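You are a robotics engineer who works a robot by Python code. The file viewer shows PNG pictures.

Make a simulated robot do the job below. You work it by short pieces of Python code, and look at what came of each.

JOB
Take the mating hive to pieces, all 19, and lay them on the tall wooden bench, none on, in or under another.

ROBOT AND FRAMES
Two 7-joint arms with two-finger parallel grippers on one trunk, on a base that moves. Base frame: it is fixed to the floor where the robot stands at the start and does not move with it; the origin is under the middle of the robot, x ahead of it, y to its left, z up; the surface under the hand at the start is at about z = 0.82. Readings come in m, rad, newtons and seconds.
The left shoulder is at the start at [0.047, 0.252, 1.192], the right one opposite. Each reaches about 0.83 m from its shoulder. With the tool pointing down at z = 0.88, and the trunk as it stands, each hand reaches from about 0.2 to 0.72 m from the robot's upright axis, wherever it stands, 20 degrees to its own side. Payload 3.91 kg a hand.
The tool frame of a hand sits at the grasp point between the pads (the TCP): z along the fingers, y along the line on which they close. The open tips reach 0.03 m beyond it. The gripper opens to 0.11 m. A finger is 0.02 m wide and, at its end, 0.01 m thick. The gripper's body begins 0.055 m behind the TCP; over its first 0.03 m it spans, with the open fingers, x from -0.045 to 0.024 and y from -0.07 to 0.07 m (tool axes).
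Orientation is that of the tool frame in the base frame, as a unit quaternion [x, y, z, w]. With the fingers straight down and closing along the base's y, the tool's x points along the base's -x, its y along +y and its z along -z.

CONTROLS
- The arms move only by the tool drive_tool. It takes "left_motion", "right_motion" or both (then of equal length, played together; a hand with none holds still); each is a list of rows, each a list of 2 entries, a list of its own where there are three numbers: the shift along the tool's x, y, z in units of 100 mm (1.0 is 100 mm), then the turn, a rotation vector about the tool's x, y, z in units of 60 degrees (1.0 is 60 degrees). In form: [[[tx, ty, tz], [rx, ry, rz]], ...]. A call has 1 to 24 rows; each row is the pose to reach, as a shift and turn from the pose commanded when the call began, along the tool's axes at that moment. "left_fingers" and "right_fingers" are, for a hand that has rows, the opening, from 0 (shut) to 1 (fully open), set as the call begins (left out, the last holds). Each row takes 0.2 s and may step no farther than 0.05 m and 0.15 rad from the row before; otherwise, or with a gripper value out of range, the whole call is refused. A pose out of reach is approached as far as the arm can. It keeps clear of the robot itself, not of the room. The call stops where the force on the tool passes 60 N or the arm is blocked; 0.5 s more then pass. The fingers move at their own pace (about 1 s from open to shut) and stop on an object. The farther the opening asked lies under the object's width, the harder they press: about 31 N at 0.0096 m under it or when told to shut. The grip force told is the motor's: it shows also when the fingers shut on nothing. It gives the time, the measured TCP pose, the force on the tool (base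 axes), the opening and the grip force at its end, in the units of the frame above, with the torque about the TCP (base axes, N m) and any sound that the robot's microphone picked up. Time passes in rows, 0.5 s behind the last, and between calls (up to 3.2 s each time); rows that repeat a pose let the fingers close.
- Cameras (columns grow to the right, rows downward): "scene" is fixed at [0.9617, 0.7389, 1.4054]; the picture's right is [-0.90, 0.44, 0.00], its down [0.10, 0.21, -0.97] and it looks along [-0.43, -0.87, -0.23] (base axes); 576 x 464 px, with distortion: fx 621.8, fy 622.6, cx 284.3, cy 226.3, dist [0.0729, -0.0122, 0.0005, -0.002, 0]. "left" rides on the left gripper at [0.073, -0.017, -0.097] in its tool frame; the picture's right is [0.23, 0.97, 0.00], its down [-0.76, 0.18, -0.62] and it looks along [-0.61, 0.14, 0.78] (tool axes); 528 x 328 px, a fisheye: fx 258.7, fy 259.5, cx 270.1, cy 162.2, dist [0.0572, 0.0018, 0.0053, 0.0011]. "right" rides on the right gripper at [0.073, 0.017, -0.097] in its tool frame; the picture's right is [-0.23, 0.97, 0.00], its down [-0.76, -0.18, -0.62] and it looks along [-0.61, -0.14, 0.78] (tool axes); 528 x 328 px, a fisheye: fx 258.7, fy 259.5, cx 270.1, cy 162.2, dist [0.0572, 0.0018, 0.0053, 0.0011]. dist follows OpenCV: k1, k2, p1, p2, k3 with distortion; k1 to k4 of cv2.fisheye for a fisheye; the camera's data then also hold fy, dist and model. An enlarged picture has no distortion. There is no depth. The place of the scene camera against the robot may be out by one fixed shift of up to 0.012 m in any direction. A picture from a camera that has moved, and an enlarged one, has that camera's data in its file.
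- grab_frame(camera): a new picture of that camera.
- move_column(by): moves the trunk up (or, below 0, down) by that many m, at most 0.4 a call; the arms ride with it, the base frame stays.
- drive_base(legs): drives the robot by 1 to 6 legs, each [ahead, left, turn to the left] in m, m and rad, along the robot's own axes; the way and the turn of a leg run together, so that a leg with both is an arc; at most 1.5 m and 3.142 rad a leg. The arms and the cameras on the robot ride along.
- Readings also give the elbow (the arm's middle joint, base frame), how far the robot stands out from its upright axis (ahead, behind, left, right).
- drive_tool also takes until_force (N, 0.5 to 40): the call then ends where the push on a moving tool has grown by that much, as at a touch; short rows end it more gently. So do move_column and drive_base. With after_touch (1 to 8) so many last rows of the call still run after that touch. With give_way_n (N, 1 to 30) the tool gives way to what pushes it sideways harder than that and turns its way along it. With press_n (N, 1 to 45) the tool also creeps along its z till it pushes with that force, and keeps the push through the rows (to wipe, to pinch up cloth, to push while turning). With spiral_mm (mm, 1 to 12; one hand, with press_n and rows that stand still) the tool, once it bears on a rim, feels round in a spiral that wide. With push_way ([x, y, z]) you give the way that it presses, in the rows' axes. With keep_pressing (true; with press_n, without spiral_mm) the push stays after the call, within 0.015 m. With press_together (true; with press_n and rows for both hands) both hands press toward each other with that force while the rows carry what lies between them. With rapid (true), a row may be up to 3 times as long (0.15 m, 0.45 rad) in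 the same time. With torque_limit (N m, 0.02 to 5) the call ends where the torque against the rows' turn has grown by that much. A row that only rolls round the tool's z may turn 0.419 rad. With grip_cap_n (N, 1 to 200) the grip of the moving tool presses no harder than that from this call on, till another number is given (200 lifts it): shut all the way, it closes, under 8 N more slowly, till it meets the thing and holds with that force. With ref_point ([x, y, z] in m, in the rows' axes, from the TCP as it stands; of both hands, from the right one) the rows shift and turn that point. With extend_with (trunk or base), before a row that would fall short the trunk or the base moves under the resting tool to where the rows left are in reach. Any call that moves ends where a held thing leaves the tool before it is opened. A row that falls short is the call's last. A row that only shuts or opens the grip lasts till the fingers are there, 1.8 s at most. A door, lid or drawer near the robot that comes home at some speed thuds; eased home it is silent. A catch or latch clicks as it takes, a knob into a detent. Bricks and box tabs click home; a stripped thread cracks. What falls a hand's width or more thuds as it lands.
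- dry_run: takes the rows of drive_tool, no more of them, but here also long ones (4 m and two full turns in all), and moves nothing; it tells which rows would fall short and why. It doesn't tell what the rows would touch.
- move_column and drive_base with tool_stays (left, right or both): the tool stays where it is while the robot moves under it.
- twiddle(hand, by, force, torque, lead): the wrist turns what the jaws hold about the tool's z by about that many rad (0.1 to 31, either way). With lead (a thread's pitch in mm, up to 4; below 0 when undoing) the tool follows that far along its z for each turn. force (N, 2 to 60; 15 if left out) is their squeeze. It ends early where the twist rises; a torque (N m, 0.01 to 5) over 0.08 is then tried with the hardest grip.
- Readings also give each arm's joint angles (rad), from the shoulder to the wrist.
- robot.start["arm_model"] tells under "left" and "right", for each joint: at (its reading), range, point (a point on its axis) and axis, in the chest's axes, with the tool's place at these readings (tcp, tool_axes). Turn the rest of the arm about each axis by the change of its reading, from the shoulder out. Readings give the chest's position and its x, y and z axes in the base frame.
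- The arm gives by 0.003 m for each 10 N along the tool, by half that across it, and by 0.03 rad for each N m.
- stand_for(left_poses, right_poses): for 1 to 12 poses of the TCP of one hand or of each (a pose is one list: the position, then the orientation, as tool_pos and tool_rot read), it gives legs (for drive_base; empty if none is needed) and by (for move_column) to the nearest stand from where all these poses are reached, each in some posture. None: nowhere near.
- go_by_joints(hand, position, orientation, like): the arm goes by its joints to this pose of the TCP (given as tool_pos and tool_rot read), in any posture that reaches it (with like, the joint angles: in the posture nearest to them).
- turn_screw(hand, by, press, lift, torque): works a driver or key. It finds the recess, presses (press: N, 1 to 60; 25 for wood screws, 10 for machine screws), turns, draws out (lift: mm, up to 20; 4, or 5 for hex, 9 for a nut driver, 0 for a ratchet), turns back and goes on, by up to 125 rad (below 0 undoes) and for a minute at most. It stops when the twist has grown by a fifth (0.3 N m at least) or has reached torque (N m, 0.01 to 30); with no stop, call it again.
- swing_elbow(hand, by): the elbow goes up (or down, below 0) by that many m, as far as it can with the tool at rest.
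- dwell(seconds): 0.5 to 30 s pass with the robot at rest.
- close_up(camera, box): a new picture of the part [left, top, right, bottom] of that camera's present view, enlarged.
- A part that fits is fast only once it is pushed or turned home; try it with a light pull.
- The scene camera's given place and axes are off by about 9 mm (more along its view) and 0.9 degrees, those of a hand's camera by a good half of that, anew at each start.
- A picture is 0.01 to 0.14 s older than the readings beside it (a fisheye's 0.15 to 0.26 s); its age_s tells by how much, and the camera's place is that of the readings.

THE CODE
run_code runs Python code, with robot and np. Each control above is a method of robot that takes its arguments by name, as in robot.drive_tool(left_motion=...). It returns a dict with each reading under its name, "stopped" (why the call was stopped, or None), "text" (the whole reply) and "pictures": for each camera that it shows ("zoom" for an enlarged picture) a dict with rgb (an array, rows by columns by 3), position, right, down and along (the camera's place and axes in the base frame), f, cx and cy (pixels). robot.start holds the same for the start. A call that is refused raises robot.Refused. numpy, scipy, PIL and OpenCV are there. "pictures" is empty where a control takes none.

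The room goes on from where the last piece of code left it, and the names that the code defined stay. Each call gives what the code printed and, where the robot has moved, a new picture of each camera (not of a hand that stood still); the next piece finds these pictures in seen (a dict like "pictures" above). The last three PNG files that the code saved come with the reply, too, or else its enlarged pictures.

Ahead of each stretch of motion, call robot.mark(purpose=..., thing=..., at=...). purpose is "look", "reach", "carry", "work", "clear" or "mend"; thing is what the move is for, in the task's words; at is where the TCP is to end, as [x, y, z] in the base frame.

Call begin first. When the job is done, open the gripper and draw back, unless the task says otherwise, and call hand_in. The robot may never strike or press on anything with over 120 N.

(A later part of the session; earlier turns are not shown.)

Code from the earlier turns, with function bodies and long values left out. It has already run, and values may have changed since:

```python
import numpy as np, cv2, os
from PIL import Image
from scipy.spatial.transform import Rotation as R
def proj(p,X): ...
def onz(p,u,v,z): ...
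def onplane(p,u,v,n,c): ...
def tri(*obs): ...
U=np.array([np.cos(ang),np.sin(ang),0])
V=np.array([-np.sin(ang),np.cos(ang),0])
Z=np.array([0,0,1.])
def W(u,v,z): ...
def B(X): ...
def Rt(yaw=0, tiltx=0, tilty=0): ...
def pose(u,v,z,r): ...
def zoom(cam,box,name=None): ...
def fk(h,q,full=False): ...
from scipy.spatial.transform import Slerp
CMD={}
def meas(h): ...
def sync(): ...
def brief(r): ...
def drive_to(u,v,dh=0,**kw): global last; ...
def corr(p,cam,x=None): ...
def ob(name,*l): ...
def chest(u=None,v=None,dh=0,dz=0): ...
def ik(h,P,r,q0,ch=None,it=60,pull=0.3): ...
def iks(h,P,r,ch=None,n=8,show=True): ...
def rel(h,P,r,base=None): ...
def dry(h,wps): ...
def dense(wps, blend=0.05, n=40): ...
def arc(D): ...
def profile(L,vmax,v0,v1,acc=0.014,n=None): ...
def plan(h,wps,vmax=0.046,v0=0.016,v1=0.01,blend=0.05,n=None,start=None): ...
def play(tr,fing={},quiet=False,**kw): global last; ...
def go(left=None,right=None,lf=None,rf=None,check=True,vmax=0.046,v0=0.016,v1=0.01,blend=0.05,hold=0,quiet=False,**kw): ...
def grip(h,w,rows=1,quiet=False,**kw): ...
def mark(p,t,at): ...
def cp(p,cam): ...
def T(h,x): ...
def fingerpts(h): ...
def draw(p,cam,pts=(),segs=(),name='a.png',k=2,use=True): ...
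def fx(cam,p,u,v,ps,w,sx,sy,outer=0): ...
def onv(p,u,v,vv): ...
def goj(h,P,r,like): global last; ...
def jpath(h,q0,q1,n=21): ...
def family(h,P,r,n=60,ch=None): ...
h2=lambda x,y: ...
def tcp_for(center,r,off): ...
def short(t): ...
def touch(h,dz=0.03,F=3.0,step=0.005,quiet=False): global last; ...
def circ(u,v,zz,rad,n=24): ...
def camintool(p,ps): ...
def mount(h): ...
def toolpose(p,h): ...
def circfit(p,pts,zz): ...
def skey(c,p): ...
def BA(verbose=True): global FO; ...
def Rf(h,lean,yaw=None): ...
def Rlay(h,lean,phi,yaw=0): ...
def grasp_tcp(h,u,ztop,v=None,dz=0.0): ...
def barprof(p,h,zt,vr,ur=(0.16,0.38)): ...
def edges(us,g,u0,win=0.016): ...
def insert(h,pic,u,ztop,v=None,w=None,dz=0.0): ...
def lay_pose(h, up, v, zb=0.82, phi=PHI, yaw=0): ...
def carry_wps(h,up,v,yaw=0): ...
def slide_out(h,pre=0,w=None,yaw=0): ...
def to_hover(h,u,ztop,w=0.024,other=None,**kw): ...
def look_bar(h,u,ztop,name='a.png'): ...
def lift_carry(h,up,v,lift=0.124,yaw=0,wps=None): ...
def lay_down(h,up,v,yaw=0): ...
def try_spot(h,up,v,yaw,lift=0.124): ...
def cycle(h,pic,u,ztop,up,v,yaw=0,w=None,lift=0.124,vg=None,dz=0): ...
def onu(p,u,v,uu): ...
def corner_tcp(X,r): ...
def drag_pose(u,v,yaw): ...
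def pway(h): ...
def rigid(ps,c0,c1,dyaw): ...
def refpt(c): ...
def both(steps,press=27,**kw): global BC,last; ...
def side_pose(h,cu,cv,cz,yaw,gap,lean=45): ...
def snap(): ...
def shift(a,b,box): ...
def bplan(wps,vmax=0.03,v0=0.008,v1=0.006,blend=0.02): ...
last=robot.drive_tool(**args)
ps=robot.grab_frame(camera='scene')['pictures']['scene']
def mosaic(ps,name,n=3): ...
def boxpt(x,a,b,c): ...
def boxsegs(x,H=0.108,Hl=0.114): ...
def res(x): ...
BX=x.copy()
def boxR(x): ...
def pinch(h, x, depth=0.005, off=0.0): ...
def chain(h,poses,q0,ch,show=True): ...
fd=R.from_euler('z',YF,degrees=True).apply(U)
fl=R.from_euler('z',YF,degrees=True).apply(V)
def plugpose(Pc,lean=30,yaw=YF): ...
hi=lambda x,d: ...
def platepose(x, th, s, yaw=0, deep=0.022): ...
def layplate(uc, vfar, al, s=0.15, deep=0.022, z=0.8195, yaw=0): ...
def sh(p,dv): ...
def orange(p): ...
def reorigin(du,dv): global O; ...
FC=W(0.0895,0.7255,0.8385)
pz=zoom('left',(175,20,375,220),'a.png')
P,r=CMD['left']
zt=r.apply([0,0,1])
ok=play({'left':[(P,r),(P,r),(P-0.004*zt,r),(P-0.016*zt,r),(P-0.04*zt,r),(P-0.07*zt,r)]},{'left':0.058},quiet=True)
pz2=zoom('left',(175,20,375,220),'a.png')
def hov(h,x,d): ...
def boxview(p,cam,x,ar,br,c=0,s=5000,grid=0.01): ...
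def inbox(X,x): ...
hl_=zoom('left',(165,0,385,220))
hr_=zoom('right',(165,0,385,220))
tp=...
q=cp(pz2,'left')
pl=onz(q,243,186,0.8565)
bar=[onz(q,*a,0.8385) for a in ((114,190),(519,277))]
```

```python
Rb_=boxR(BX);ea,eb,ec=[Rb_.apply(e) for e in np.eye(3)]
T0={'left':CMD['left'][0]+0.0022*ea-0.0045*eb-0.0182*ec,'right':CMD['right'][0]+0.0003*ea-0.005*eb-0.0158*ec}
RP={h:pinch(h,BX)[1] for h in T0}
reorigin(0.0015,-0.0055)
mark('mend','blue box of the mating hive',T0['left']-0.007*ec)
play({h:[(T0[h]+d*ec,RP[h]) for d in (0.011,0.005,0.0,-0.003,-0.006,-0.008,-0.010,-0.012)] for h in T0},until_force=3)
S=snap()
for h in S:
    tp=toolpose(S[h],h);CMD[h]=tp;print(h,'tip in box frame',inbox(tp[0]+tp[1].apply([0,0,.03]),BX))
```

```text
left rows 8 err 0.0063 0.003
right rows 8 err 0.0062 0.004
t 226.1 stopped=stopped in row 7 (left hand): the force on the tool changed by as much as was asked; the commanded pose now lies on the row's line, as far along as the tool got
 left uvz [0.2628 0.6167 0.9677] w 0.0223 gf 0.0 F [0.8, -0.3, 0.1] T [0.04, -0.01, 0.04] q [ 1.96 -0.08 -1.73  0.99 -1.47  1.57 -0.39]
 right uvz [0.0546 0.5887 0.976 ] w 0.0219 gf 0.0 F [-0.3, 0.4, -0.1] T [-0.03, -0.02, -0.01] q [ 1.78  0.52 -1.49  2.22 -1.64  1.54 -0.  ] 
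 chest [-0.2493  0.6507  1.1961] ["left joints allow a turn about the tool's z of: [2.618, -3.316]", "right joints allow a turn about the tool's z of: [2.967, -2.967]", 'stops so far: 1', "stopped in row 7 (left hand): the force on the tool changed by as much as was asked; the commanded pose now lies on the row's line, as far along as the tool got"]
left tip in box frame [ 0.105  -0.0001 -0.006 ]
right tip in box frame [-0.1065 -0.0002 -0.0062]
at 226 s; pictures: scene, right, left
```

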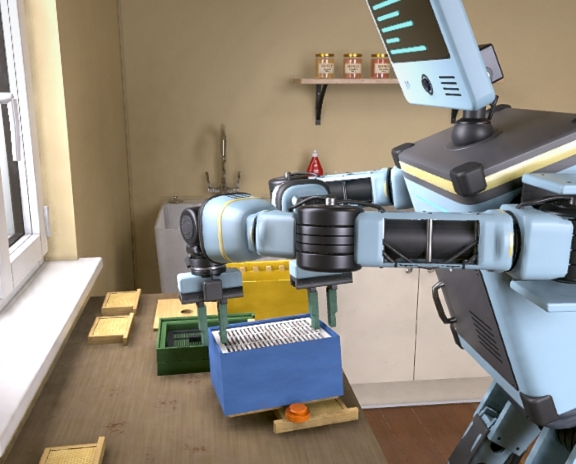

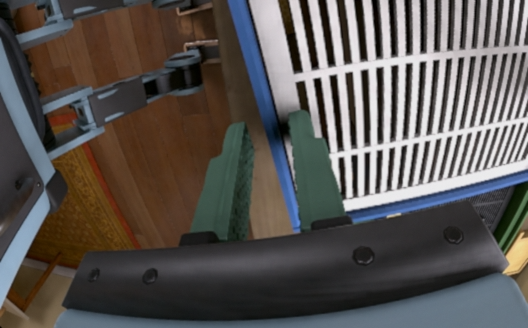

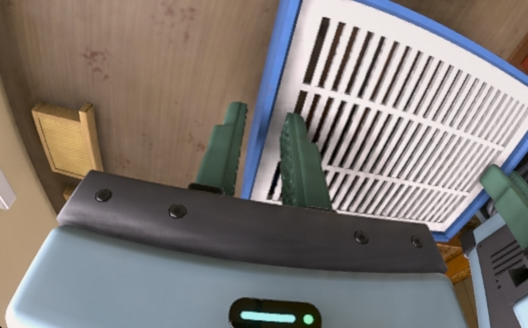

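```python
a_=zoom('left',(220,70,320,170));b_=zoom('right',(215,75,315,175));c_=zoom('scene',(190,310,250,358));d_=zoom('scene',(295,295,355,343))
mosaic([a_,b_,c_,d_],'a.png',2)
Image.fromarray(np.vstack([boxview(S['left'],'left',BX,(0.08,0.13),(-0.1,0.1)),boxview(S['right'],'right',BX,(-0.13,-0.08),(-0.1,0.1))])).save('b.png')
```

```text
at 226 s; pictures: a.png, b.png
```

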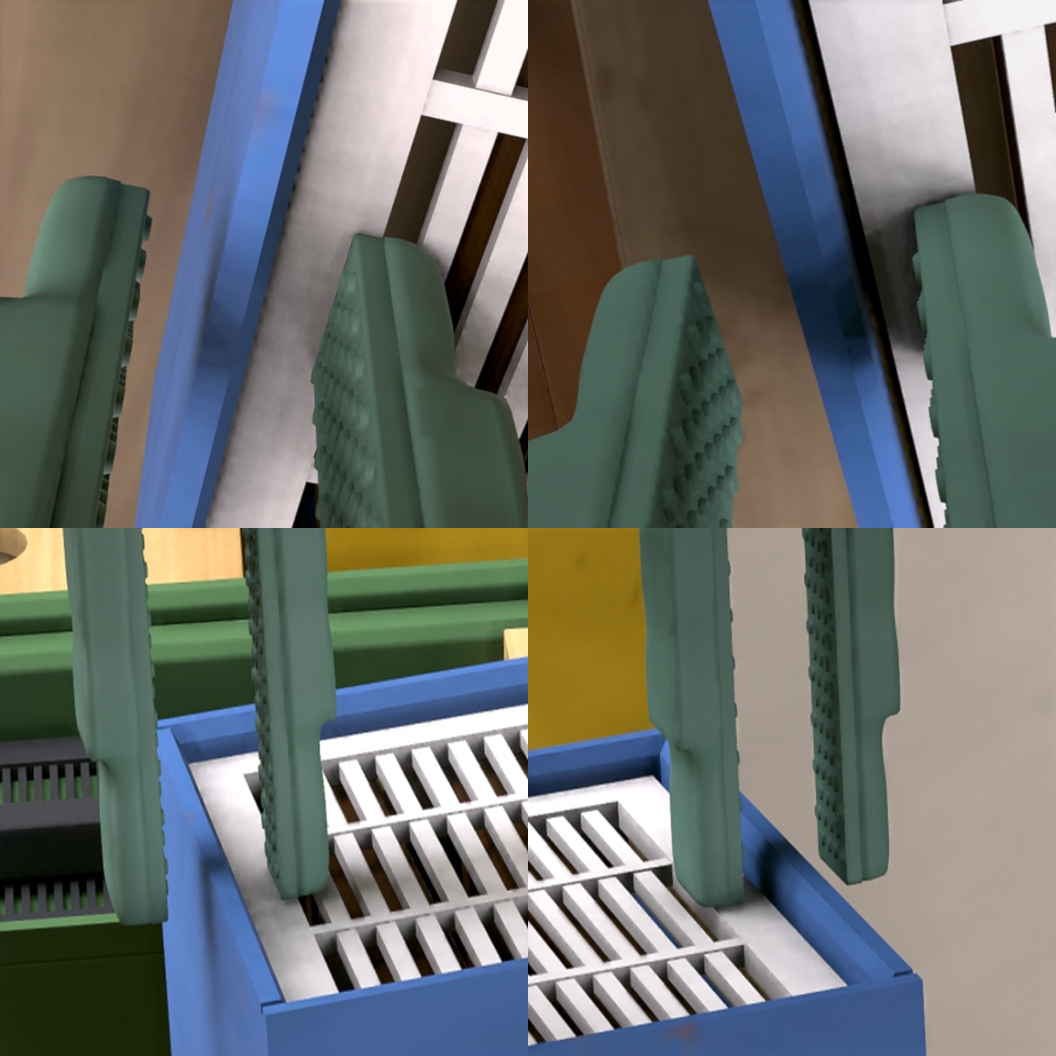

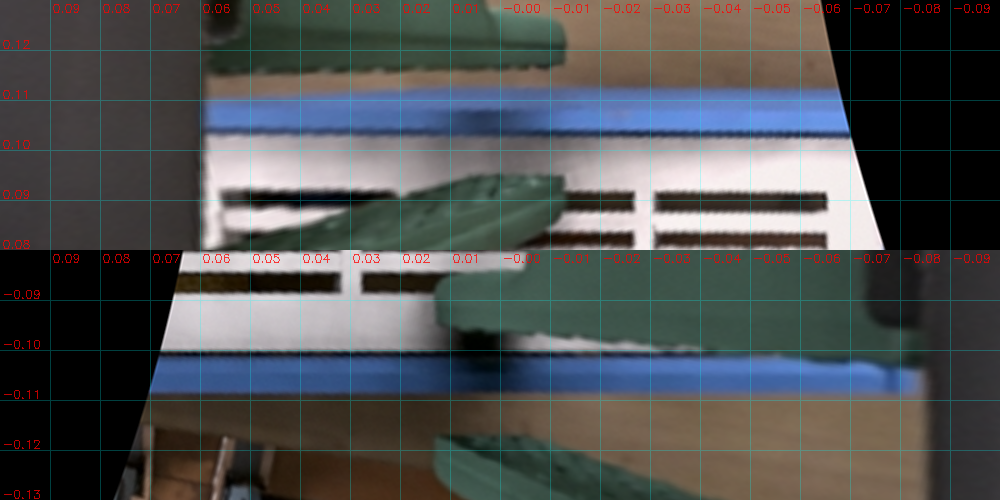

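```python
P,r=CMD['right']
play({'right':[(P-d*ec+0.0005*ea,RP['right']) for d in (0.001,0.002,0.003,0.004)]},until_force=3,quiet=True)
S=snap()
for h in S:
    tp=toolpose(S[h],h);CMD[h]=tp;print(h,'tip in box frame',inbox(tp[0]+tp[1].apply([0,0,.03]),BX))
tg={'left':(CMD['left'][0]+0.001*ea+0.0004*ec,RP['left']),'right':(CMD['right'][0],RP['right'])}
play({h:[tg[h]] for h in tg},{'left':0,'right':0})
S=snap()
for h in S:
    tp=toolpose(S[h],h);print(h,'tip in box frame',inbox(tp[0]+tp[1].apply([0,0,.03]),BX))
a_=zoom('left',(220,70,320,170));b_=zoom('right',(215,75,315,175));c_=zoom('scene',(190,310,250,358));d_=zoom('scene',(295,295,355,343))
mosaic([a_,b_,c_,d_],'a.png',2)
```

```text
right rows 4 err 0.0031 0.008
t 227.1 stopped=stopped in row 3 (right hand): the force on the tool changed by as much as was asked; the commanded pose now lies on the row's line, as far along as the tool got
 left uvz [0.2628 0.6168 0.9677] w 0.0224 gf 0.1 F [-0.3, -0.8, 0.0] T [-0.02, 0.02, -0.02] q [ 1.96 -0.08 -1.73  0.99 -1.47  1.57 -0.39]
 right uvz [0.0548 0.5893 0.9752] w 0.0219 gf 0.1 F [1.1, -0.2, -0.2] T [-0.01, 0.03, 0.0] q [ 1.78  0.52 -1.48  2.22 -1.65  1.54 -0.01] 
 chest [-0.2493  0.6507  1.1961] ["right joints allow a turn about the tool's z of: [2.967, -2.967]", 'stops so far: 1', "stopped in row 3 (right hand): the force on the tool changed by as much as was asked; the commanded pose now lies on the row's line, as far along as the tool got"]
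left tip in box frame [ 0.105  -0.0001 -0.006 ]
right tip in box frame [-0.1045 -0.0019 -0.0075]
left rows 1 err 0.0017 0.003
right rows 1 err 0.0022 0.007
t 227.8 stopped=None
 left uvz [0.2638 0.6164 0.9679] w 0.0057 gf 31.3 F [-1.9, 0.2, -0.7] T [0.0, 0.01, 0.03] q [ 1.96 -0.08 -1.73  0.99 -1.47  1.57 -0.39]
 right uvz [0.0565 0.5882 0.9761] w 0.0056 gf 31.2 F [1.8, 0.1, -0.3] T [0.01, 0.0, -0.02] q [ 1.77  0.52 -1.48  2.21 -1.64  1.54 -0.02] 
 chest [-0.2492  0.6505  1.1961] ["left joints allow a turn about the tool's z of: [2.618, -3.316]", "right joints allow a turn about the tool's z of: [2.967, -2.967]", 'stops so far: 1']
left tip in box frame [ 0.1069 -0.0004 -0.0072]
right tip in box frame [-0.1033 -0.0005 -0.0065]
at 228 s; pictures: scene, right, left, a.png
```

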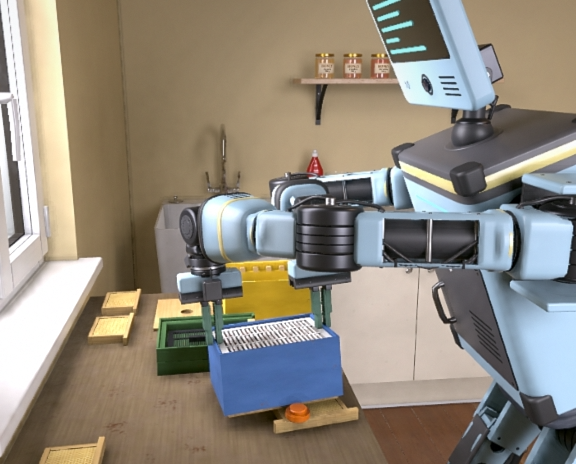

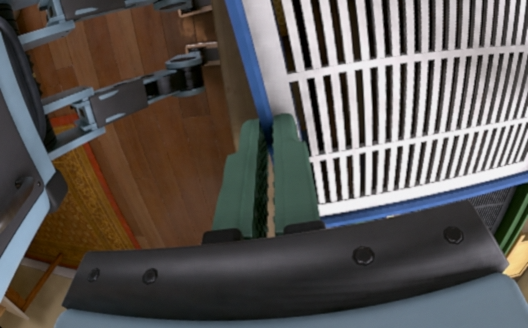

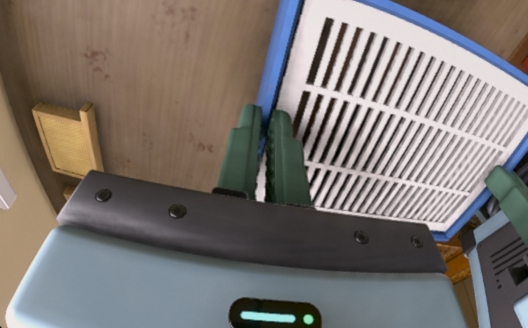

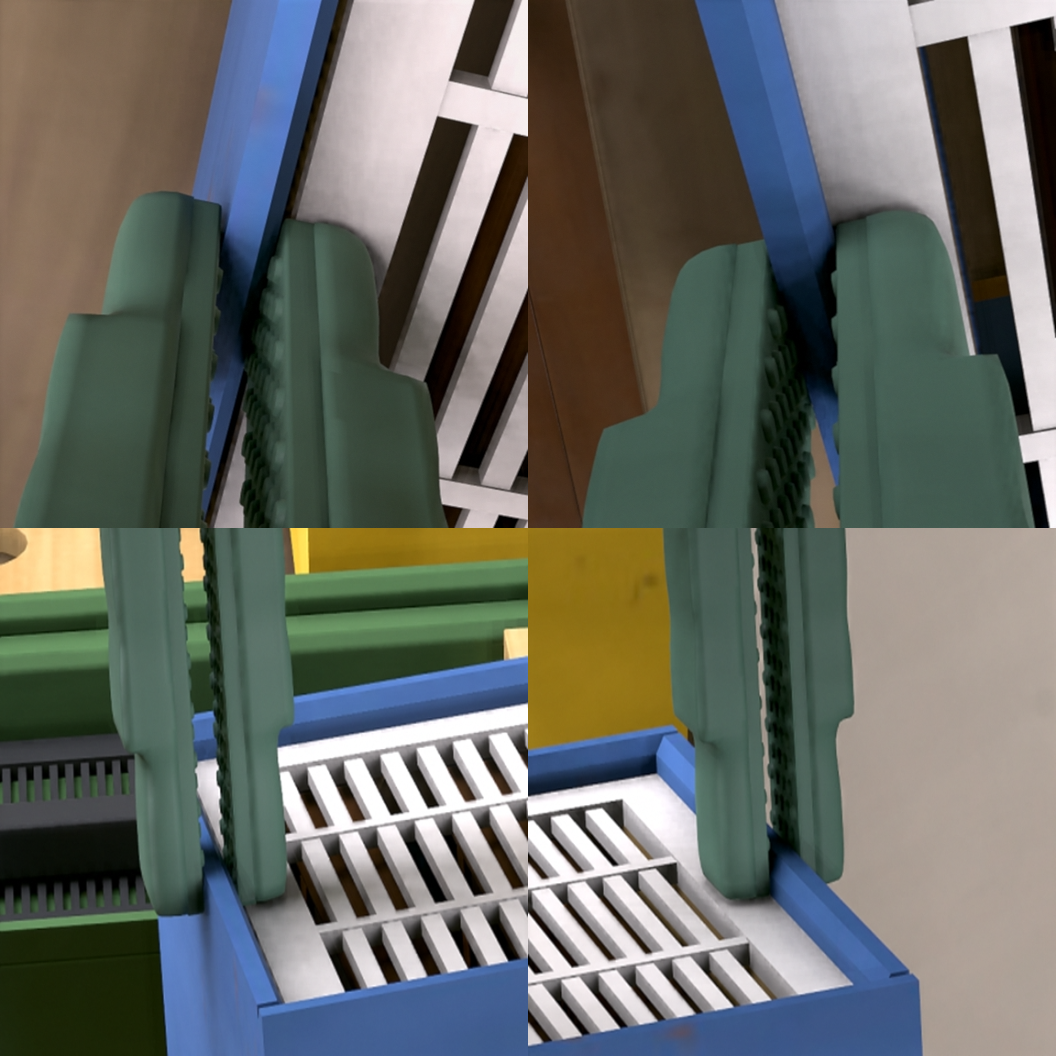

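```python
G={h:(inbox(CMD[h][0],BX),boxR(BX).inv()*CMD[h][1]) for h in CMD}
def held(h,x): return W(*x[:3])+boxR(x).apply(G[h][0]),boxR(x)*G[h][1]
def lerpx(a,b,t): return np.r_[a[:6]+(b[:6]-a[:6])*t,a[6:]]
BC=FC-0.033*fl+0.003*fd
BX2=np.array([B(BC)[0],B(BC)[1],0.8195+0.117,np.radians(7.5),0,0]+list(BX[6:]))
XU=np.array([BX[0],BX[1]+0.003,0.8195+0.117+0.044,BX[3],0,0]+list(BX[6:]))
mark('mend','blue box of the mating hive',held('left',BX2)[0])
xs=[hi(BX,d) for d in (0.002,0.0045,0.007,0.007,0.007)]
play({h:[held(h,x) for x in xs] for h in G})
a2=zoom('left',(220,70,320,170));b2=zoom('right',(215,75,315,175));c2_=zoom('scene',(190,310,250,358));d2=zoom('scene',(295,295,355,343))
mosaic([a2,b2,c2_,d2],'a.png',2)
```

```text
left rows 5 err 0.0034 0.008
right rows 5 err 0.0016 0.005
t 228.9 stopped=None
 left uvz [0.2645 0.6157 0.9726] w 0.0057 gf 31.4 F [-4.4, 0.4, -4.8] T [-0.07, 0.15, 0.02] q [ 1.97 -0.08 -1.72  0.98 -1.46  1.58 -0.39]
 right uvz [0.0558 0.5879 0.9813] w 0.0056 gf 31.0 F [3.9, 0.2, -4.7] T [-0.02, -0.17, -0.01] q [ 1.78  0.52 -1.47  2.21 -1.63  1.54 -0.01] 
 chest [-0.2488  0.6512  1.1955] ["left joints allow a turn about the tool's z of: [2.618, -3.316]", "right joints allow a turn about the tool's z of: [2.967, -2.967]", 'stops so far: 1']
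at 229 s; pictures: scene, right, left, a.png
```

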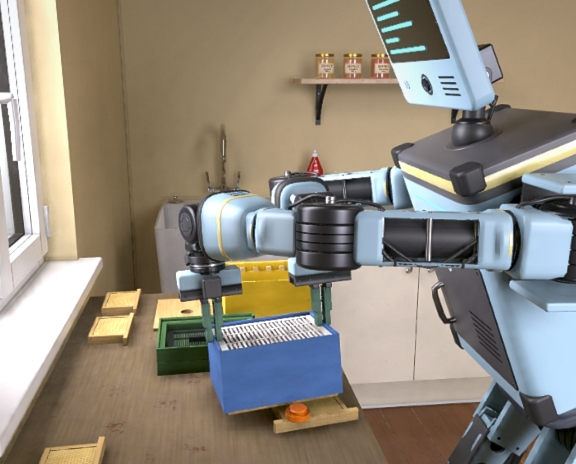

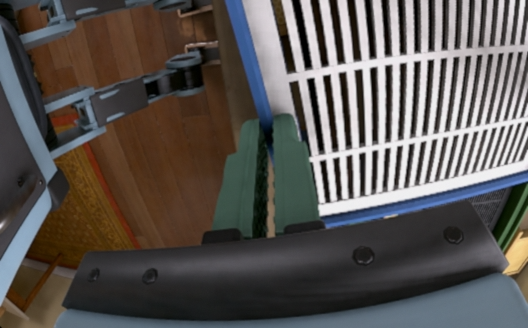

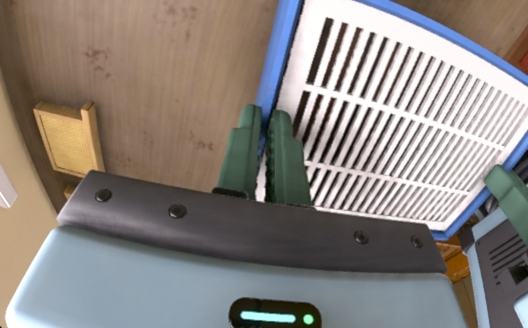

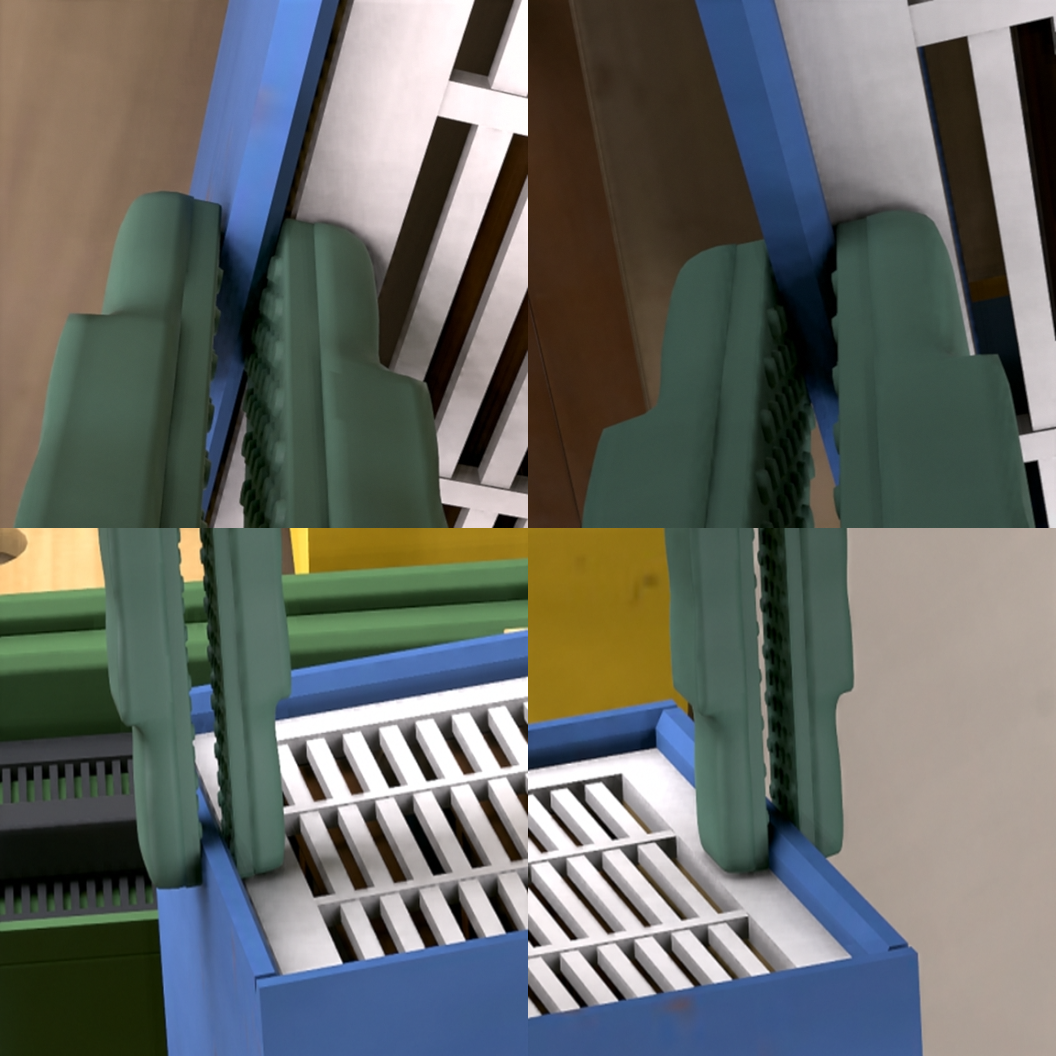

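```python
G['left']=(G['left'][0]-[0.0006,0,0],G['left'][1]);G['right']=(G['right'][0]+[0.0006,0,0],G['right'][1])
def pitched(x,th,dz=0):
    e=np.array([-0.0995,0,-0.117]);E=boxpt(x,*e);y=x.copy();y[4]=-np.radians(th)
    y[:3]=B(E-boxR(y).apply(e))+[0,0,dz];return y
XU[2]=0.8195+0.117+0.047;XO=BX2.copy();XO[2]=XU[2]
X0=hi(BX,0.007);X3=pitched(BX2,9.5,0.007)
xs=[lerpx(X0,XU,t) for t in (0.12,0.35,0.62,0.85,0.97)]+[lerpx(XU,XO,t) for t in (0.05,0.17,0.34,0.53,0.71,0.86,0.96)]+[lerpx(XO,X3,t) for t in (0.06,0.22,0.44,0.67,0.87,1.0)]
t=robot.dry_run(**{h+'_motion':[rel(h,*held(h,x)) for x in xs] for h in G})['text'];print(t)
if 'every row' in t: play({h:[held(h,x) for x in xs] for h in G})
a2=zoom('left',(220,70,320,170));b2=zoom('right',(215,75,315,175));c2_=zoom('scene',(230,330,400,464))
mosaic([a2,b2],'a.png',2);draw(c2_,'scene',segs=boxsegs(X3,0.1092,0.117),name='b.png')
```

```text
every row is in reach
left rows 18 err 0.0034 0.005
right rows 18 err 0.0009 0.011
t 233.0 stopped=None
 left uvz [0.1764 0.7108 0.997 ] w 0.0058 gf 31.0 F [-0.8, 1.5, -4.5] T [-0.01, 0.05, -0.19] q [ 2.06  0.4  -1.72  1.89 -1.66  1.45  0.05]
 right uvz [-0.0294  0.6812  0.9637] w 0.0056 gf 31.1 F [-0.7, -0.9, -3.6] T [0.02, -0.1, 0.03] q [ 1.84  0.04 -1.64  2.26 -1.83  1.65  0.51] 
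 chest [-0.249   0.6512  1.1955] ["left joints allow a turn about the tool's z of: [2.967, -2.967]", "right joints allow a turn about the tool's z of: [2.618, -3.491]", 'stops so far: 1']
at 233 s; pictures: scene, right, left, a.png, b.png
```

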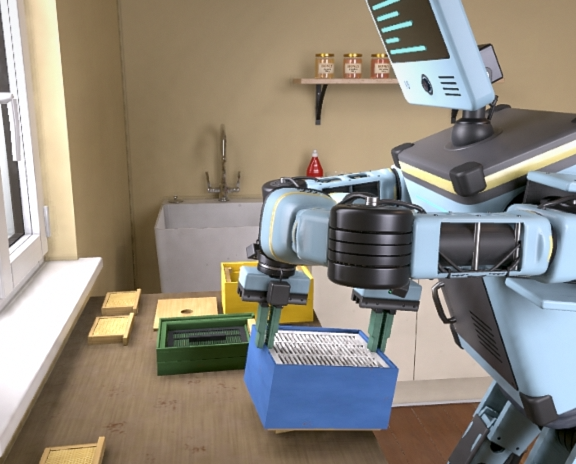

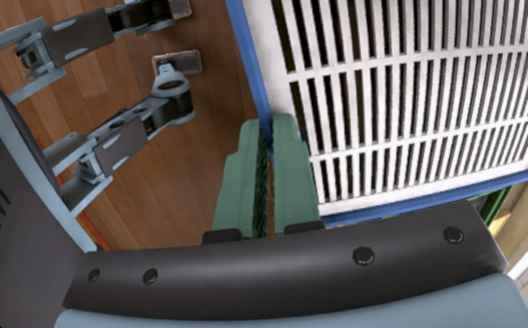

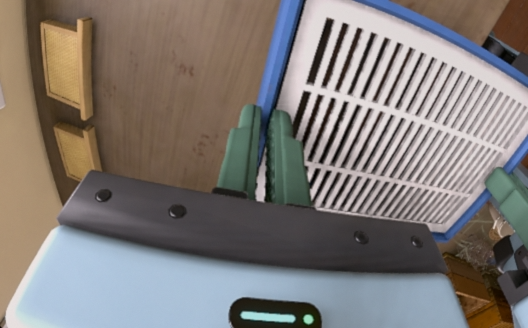

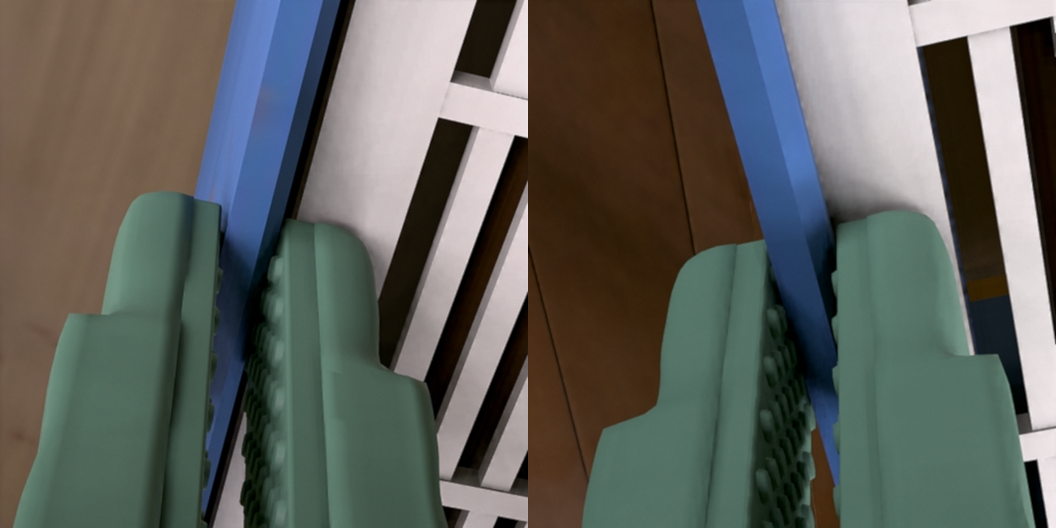

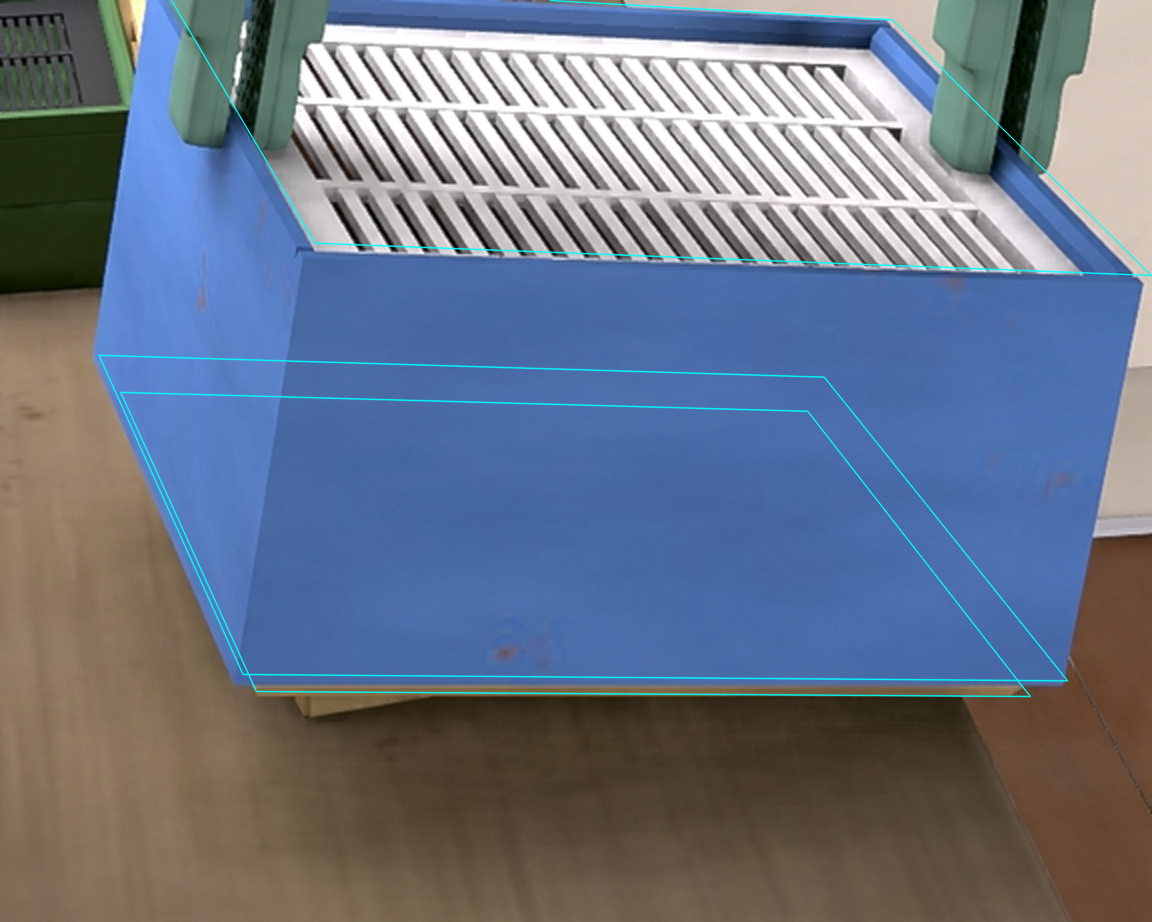

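```python
xs=[pitched(BX2,9.5,d) for d in (0.005,0.003,0.001,-0.001,-0.003)]
play({h:[held(h,x) for x in xs] for h in G},until_force=3.5)
r_=robot.dwell(seconds=0.5);print(r_['left_ft_force'],r_['right_ft_force'],r_['left_ft_torque'],r_['right_ft_torque'])
S=snap()
for h in S:
    tp=toolpose(S[h],h);print(h,B(tp[0]),B(held(h,pitched(BX2,9.5,0))[0]))
```

```text
left rows 5 err 0.0031 0.005
right rows 5 err 0.0048 0.009
t 234.7 stopped=stopped in row 5 (left hand): the force on the tool changed by as much as was asked; the commanded pose now lies on the row's line, as far along as the tool got
 left uvz [0.1776 0.7091 0.9916] w 0.0057 gf 30.8 F [-1.7, -0.3, 0.1] T [0.06, 0.09, 0.0] q [ 2.07  0.4  -1.74  1.88 -1.66  1.44  0.05]
 right uvz [-0.0293  0.6823  0.9578] w 0.0056 gf 31.6 F [0.1, -0.8, -0.5] T [-0.01, -0.07, -0.02] q [ 1.85  0.04 -1.66  2.26 -1.85  1.63  0.52] 
 chest [-0.2494  0.6504  1.1957] ["left joints allow a turn about the tool's z of: [2.967, -2.967]", "right joints allow a turn about the tool's z of: [2.618, -3.491]", 'stops so far: 1', "stopped in row 5 (left hand): the force on the tool changed by as much as was asked; the commanded pose now lies on the row's line, as far along as the tool got"]
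[-0.5, 1.0, 1.2] [0.9, -1.4, 0.6] [0.1, 0.15, -0.25] [0.17, -0.16, 0.03]
left [0.1763 0.71   0.9923] [0.1751 0.7092 0.9928]
right [-0.029   0.6822  0.9574] [-0.0292  0.6804  0.9564]
at 235 s; pictures: scene, right, left
```

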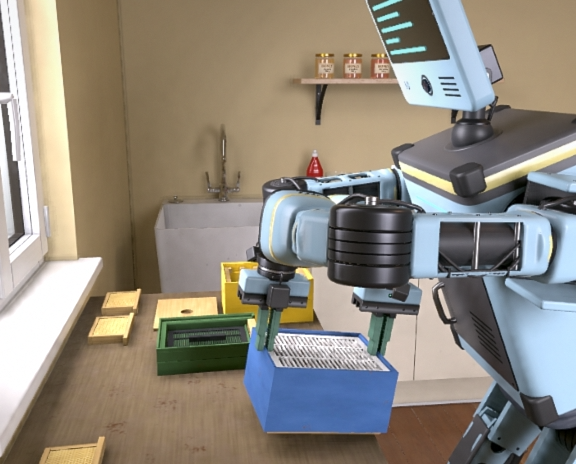

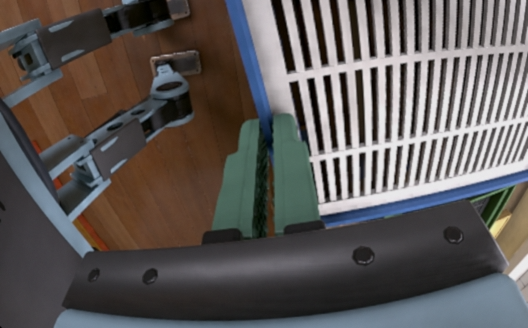

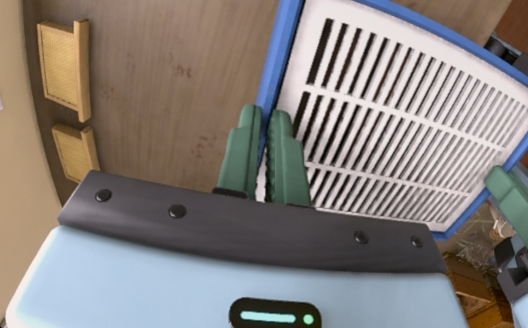

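```python
CMD['right']=toolpose(S['right'],'right');CMD['left']=toolpose(S['left'],'left')
P,r=CMD['right'];zt=r.apply([0,0,1])
Pq,rq=platepose(BX2,15,0.145);Ppre=Pq-0.065*rq.apply([0,0,1]);print(B(Pq),B(Ppre))
wp=[(P-0.045*zt,r,0.02),(W(0.03,0.56,1.02),R.from_quat(Slerp([0,1],R.concatenate([r,rq]))(0.55).as_quat()),0.05),(Ppre,rq)]
tr=[(P,r)]*2+plan('right',wp,v0=0.006,v1=0.012)
t=robot.dry_run(right_motion=[rel('right',*x) for x in tr])['text'];print(len(tr),t)
mark('reach','queen excluder of the mating hive',Ppre)
if 'every row' in t: play({'right':tr},{'right':0.026})
```

```text
[0.0703 0.6078 0.9649] [0.0788 0.5433 0.9649]
23 every row is in reach
right rows 23 err 0.0123 0.074
t 240.5 stopped=stopped in row 23 (right hand): the arm was blocked (forearm on something outside); the commanded pose is now the measured one
 left uvz [0.1768 0.7108 0.9892] w 0.0058 gf 30.8 F [-0.2, -0.2, -2.6] T [0.09, 0.07, -0.03] q [ 2.07  0.4  -1.74  1.89 -1.67  1.44  0.06]
 right uvz [0.0815 0.5412 0.9767] w 0.0255 gf 0.1 F [0.1, -0.5, 0.3] T [-0.01, 0.01, -0.01] q [ 0.93  0.98 -0.97  1.99 -0.57  0.87  0.15] 
 chest [-0.2482  0.6525  1.1933] ["right joints allow a turn about the tool's z of: [3.84, -3.665]", 'the right forearm leant on something, up to 59 N', 'hardest press of base, trunk or arm so far: 59 N', 'stops so far: 2', 'stopped in row 23 (right hand): the arm was blocked (forearm on something outside); the commanded pose is now the measured one']
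at 241 s; hardest press of base, trunk or arm so far: 59 N; pictures: scene, right
```

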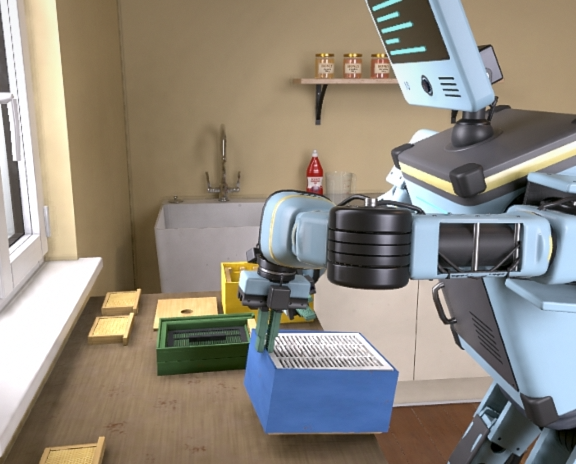

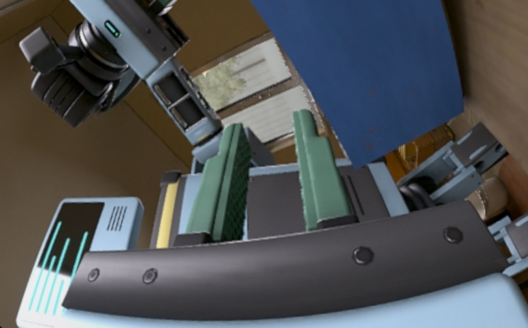

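```python
print(last['text'])
print([k for k in last if 'elbow' in k])
q=np.array(last['right_joint angles']);C,CA=chest();p_,Ro,pts,axs=fk('right',q,True)
print(np.round(B(C+pts@CA.T),3))
zs25=zoom('scene',(190,230,350,350));
ys=[(W(a,b,0.934),W(c,d,0.934)) for a,b,c,d in ((.0145,.103,.2295,.103),(.2295,.103,.2295,.273),(.2295,.273,.0145,.273),(.0145,.273,.0145,.103))]
draw(zs25,'scene',segs=ys,name='a.png')
```

```text
time_s: 240.5
left_tool_pos: [0.5508, -0.1472, 0.9892]
left_tool_rot: [-0.632, 0.77, -0.063, 0.055]
left_ft_force: [-0.2, -0.2, -2.6]
left_ft_torque: [0.09, 0.07, -0.03]
left_width: 0.0058
left_finger_force: 30.8
left_joint angles: [2.066, 0.4, -1.738, 1.888, -1.667, 1.435, 0.063]
left_elbow: [0.5617, 0.1613, 1.2202]
right_tool_pos: [0.406, -0.2771, 0.9767]
right_tool_rot: [0.708, -0.134, -0.013, -0.693]
right_ft_force: [0.1, -0.5, 0.3]
right_ft_torque: [-0.01, 0.01, -0.01]
right_width: 0.0255
right_finger_force: 0.1
right_joint angles: [0.93, 0.976, -0.969, 1.986, -0.574, 0.866, 0.15]
right_elbow: [0.0989, -0.5984, 1.0202]
right joints allow a turn about the tool's z of: [3.84, -3.665]
the right forearm leant on something, up to 59 N
trunk travel left (down, up): [-0.447, 0.068]
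robot x, y, heading: [0.0951, -0.0558, -0.33]
stands out: [0.505, 0.28, 0.417, 0.591]
chest position: [0.1296, -0.0656, 1.1933]
chest axes: [[0.8811, -0.3015, -0.3644], [0.3234, 0.9463, -0.0009], [0.3451, -0.117, 0.9312]]
hardest press of base, trunk or arm so far: 59 N
stops so far: 2
stopped in row 23 (right hand): the arm was blocked (forearm on something outside); the commanded pose is now the measured one
['left_elbow', 'right_elbow']
[[-0.23   0.47   1.186]
 [-0.23   0.4    1.186]
 [-0.201  0.318  1.139]
 [-0.107  0.138  1.02 ]
 [-0.024  0.195  0.997]
 [ 0.112  0.353  0.983]
 [ 0.103  0.407  0.981]]
at 241 s; hardest press of base, trunk or arm so far: 59 N; pictures: a.png
```

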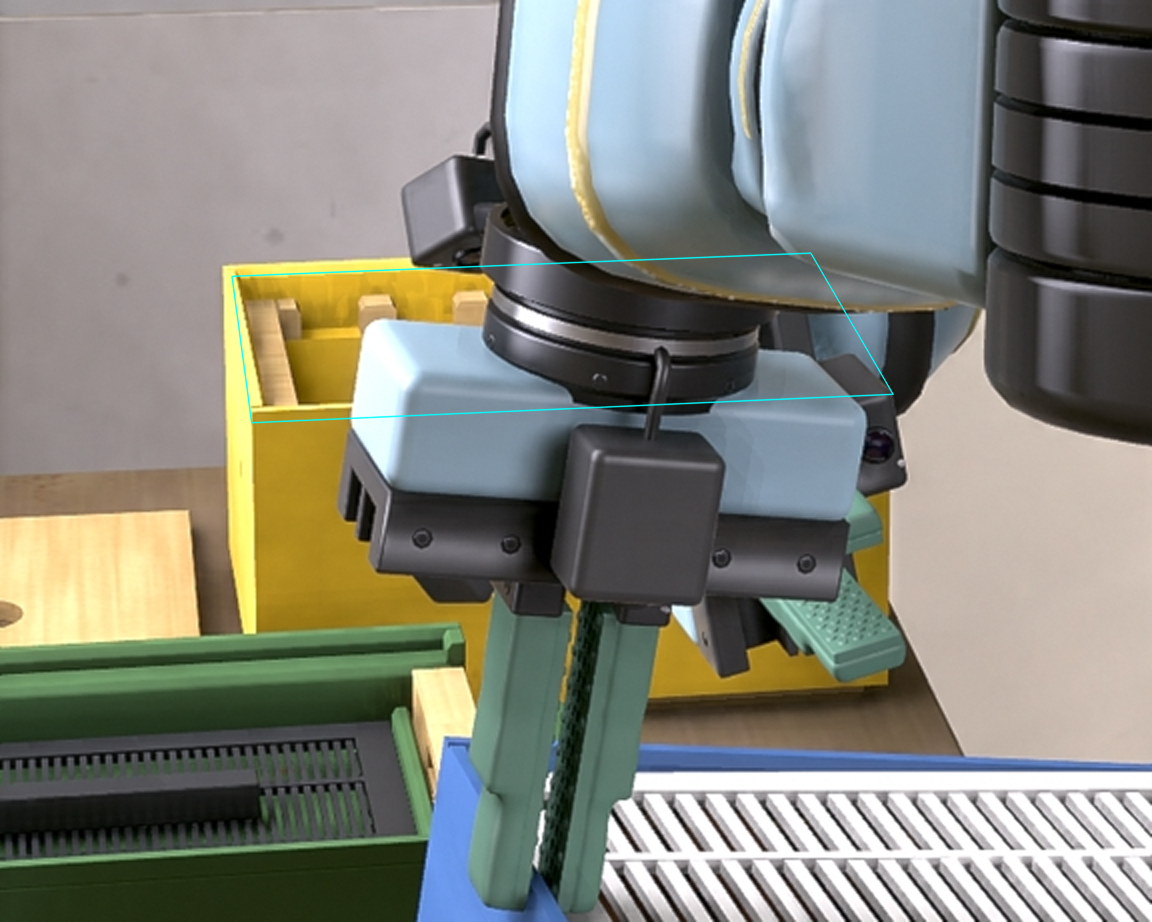

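```python
mark('mend','yellow box of the mating hive',CMD['right'][0])
last=robot.swing_elbow(hand='right',by=0.12);brief(last);print(B(last['right_elbow']))
q=np.array(last['right_joint angles']);C,CA=chest();p_,Ro,pts,axs=fk('right',q,True)
print(np.round(B(C+pts@CA.T),3))
pn=robot.grab_frame(camera='scene')['pictures']['scene']
cr=lambda p:cv2.resize(p['rgb'][245:345,195:335],None,fx=5,fy=5,interpolation=cv2.INTER_CUBIC)
Image.fromarray(np.hstack([cr(ps),cr(pn)])).save('a.png')
```

```text
t 242.7 stopped=None
 left uvz [0.1759 0.7095 0.9907] w 0.0058 gf 30.6 F [0.4, -0.4, -2.3] T [0.03, 0.01, -0.06] q [ 2.07  0.4  -1.74  1.89 -1.66  1.44  0.06]
 right uvz [0.0808 0.5402 0.9773] w 0.0255 gf 0.2 F [-0.7, -0.3, -0.3] T [-0.03, 0.02, 0.01] q [ 1.78  1.01 -2.03  1.99  0.18  0.76 -0.51] 
 chest [-0.2493  0.6511  1.1933] ['the right forearm leant on something, up to 11 N', 'hardest press of base, trunk or arm so far: 59 N', 'stops so far: 2']
[-0.0372  0.1309  1.1377]
[[-0.231  0.469  1.186]
 [-0.231  0.399  1.186]
 [-0.179  0.314  1.177]
 [-0.037  0.131  1.14 ]
 [ 0.025  0.19   1.084]
 [ 0.11   0.353  0.984]
 [ 0.102  0.407  0.982]]
at 243 s; hardest press of base, trunk or arm so far: 59 N; pictures: scene, a.png
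```

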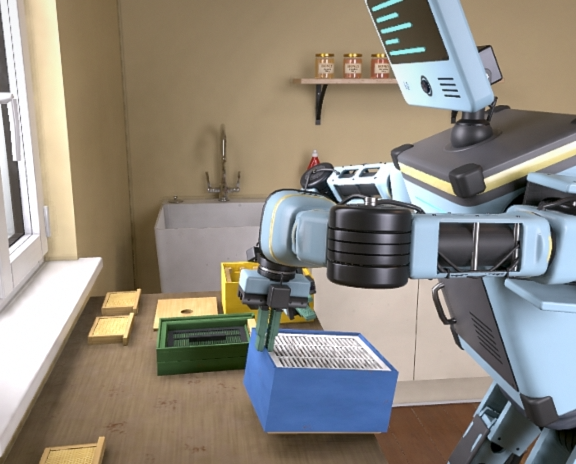

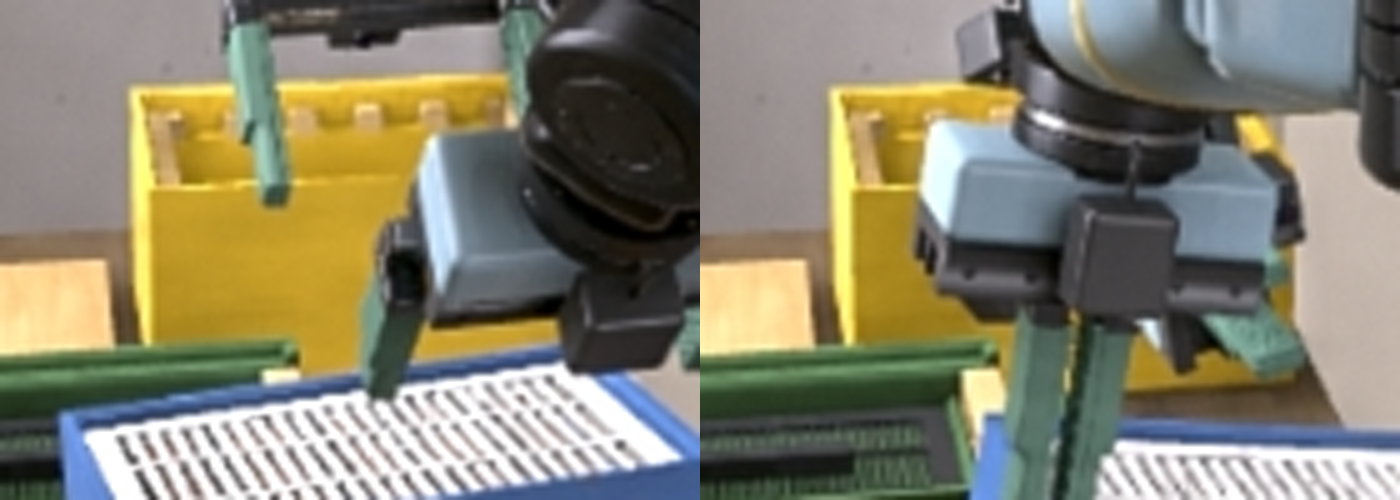

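```python
S=snap();CMD['right']=toolpose(S['right'],'right');CMD['left']=toolpose(S['left'],'left')
print(B(CMD['left'][0]),[np.round(B(held('left',pitched(BX2,t))[0]),4) for t in (9.5,9,8.5,0)])
d0=CMD['left'][0]-held('left',pitched(BX2,9.0))[0];d0[2]=0
mark('work','queen excluder of the mating hive',held('left',BX2)[0])
rows=[held('left',pitched(BX2,t)) for t in (8.2,7.2,6,4.8,3.6,2.6,1.8,1.1,0.5,0,-0.4)]
play({'left':[(P+d0,r) for P,r in rows]},until_force=9)
a2=zoom('left',(200,0,440,200));c2_=zoom('scene',(230,310,410,454))
draw(a2,'left',name='a.png');draw(c2_,'scene',segs=boxsegs(BX2,0.1092,0.117),name='b.png')
```

```text
[0.1757 0.7089 0.991 ] [array([0.1751, 0.7092, 0.9928]), array([0.1766, 0.7094, 0.9912]), array([0.1781, 0.7096, 0.9896]), array([0.201 , 0.7127, 0.9609])]
left rows 11 err 0.0031 0.002
t 245.2 stopped=None
 left uvz [0.2005 0.7131 0.9623] w 0.0057 gf 31.7 F [0.7, 0.6, 2.4] T [-0.01, 0.12, -0.03] q [ 1.98  0.38 -1.72  1.68 -1.54  1.43 -0.14]
 right uvz [0.0806 0.5402 0.9773] w 0.0255 gf 0.1 F [0.1, 0.5, -0.6] T [-0.01, -0.03, 0.0] q [ 1.78  1.01 -2.03  1.99  0.17  0.76 -0.51] 
 chest [-0.2497  0.6512  1.1934] ["left joints allow a turn about the tool's z of: [2.793, -3.142]", 'hardest press of base, trunk or arm so far: 59 N', 'stops so far: 2']
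at 245 s; hardest press of base, trunk or arm so far: 59 N; pictures: scene, left, a.png, b.png
```

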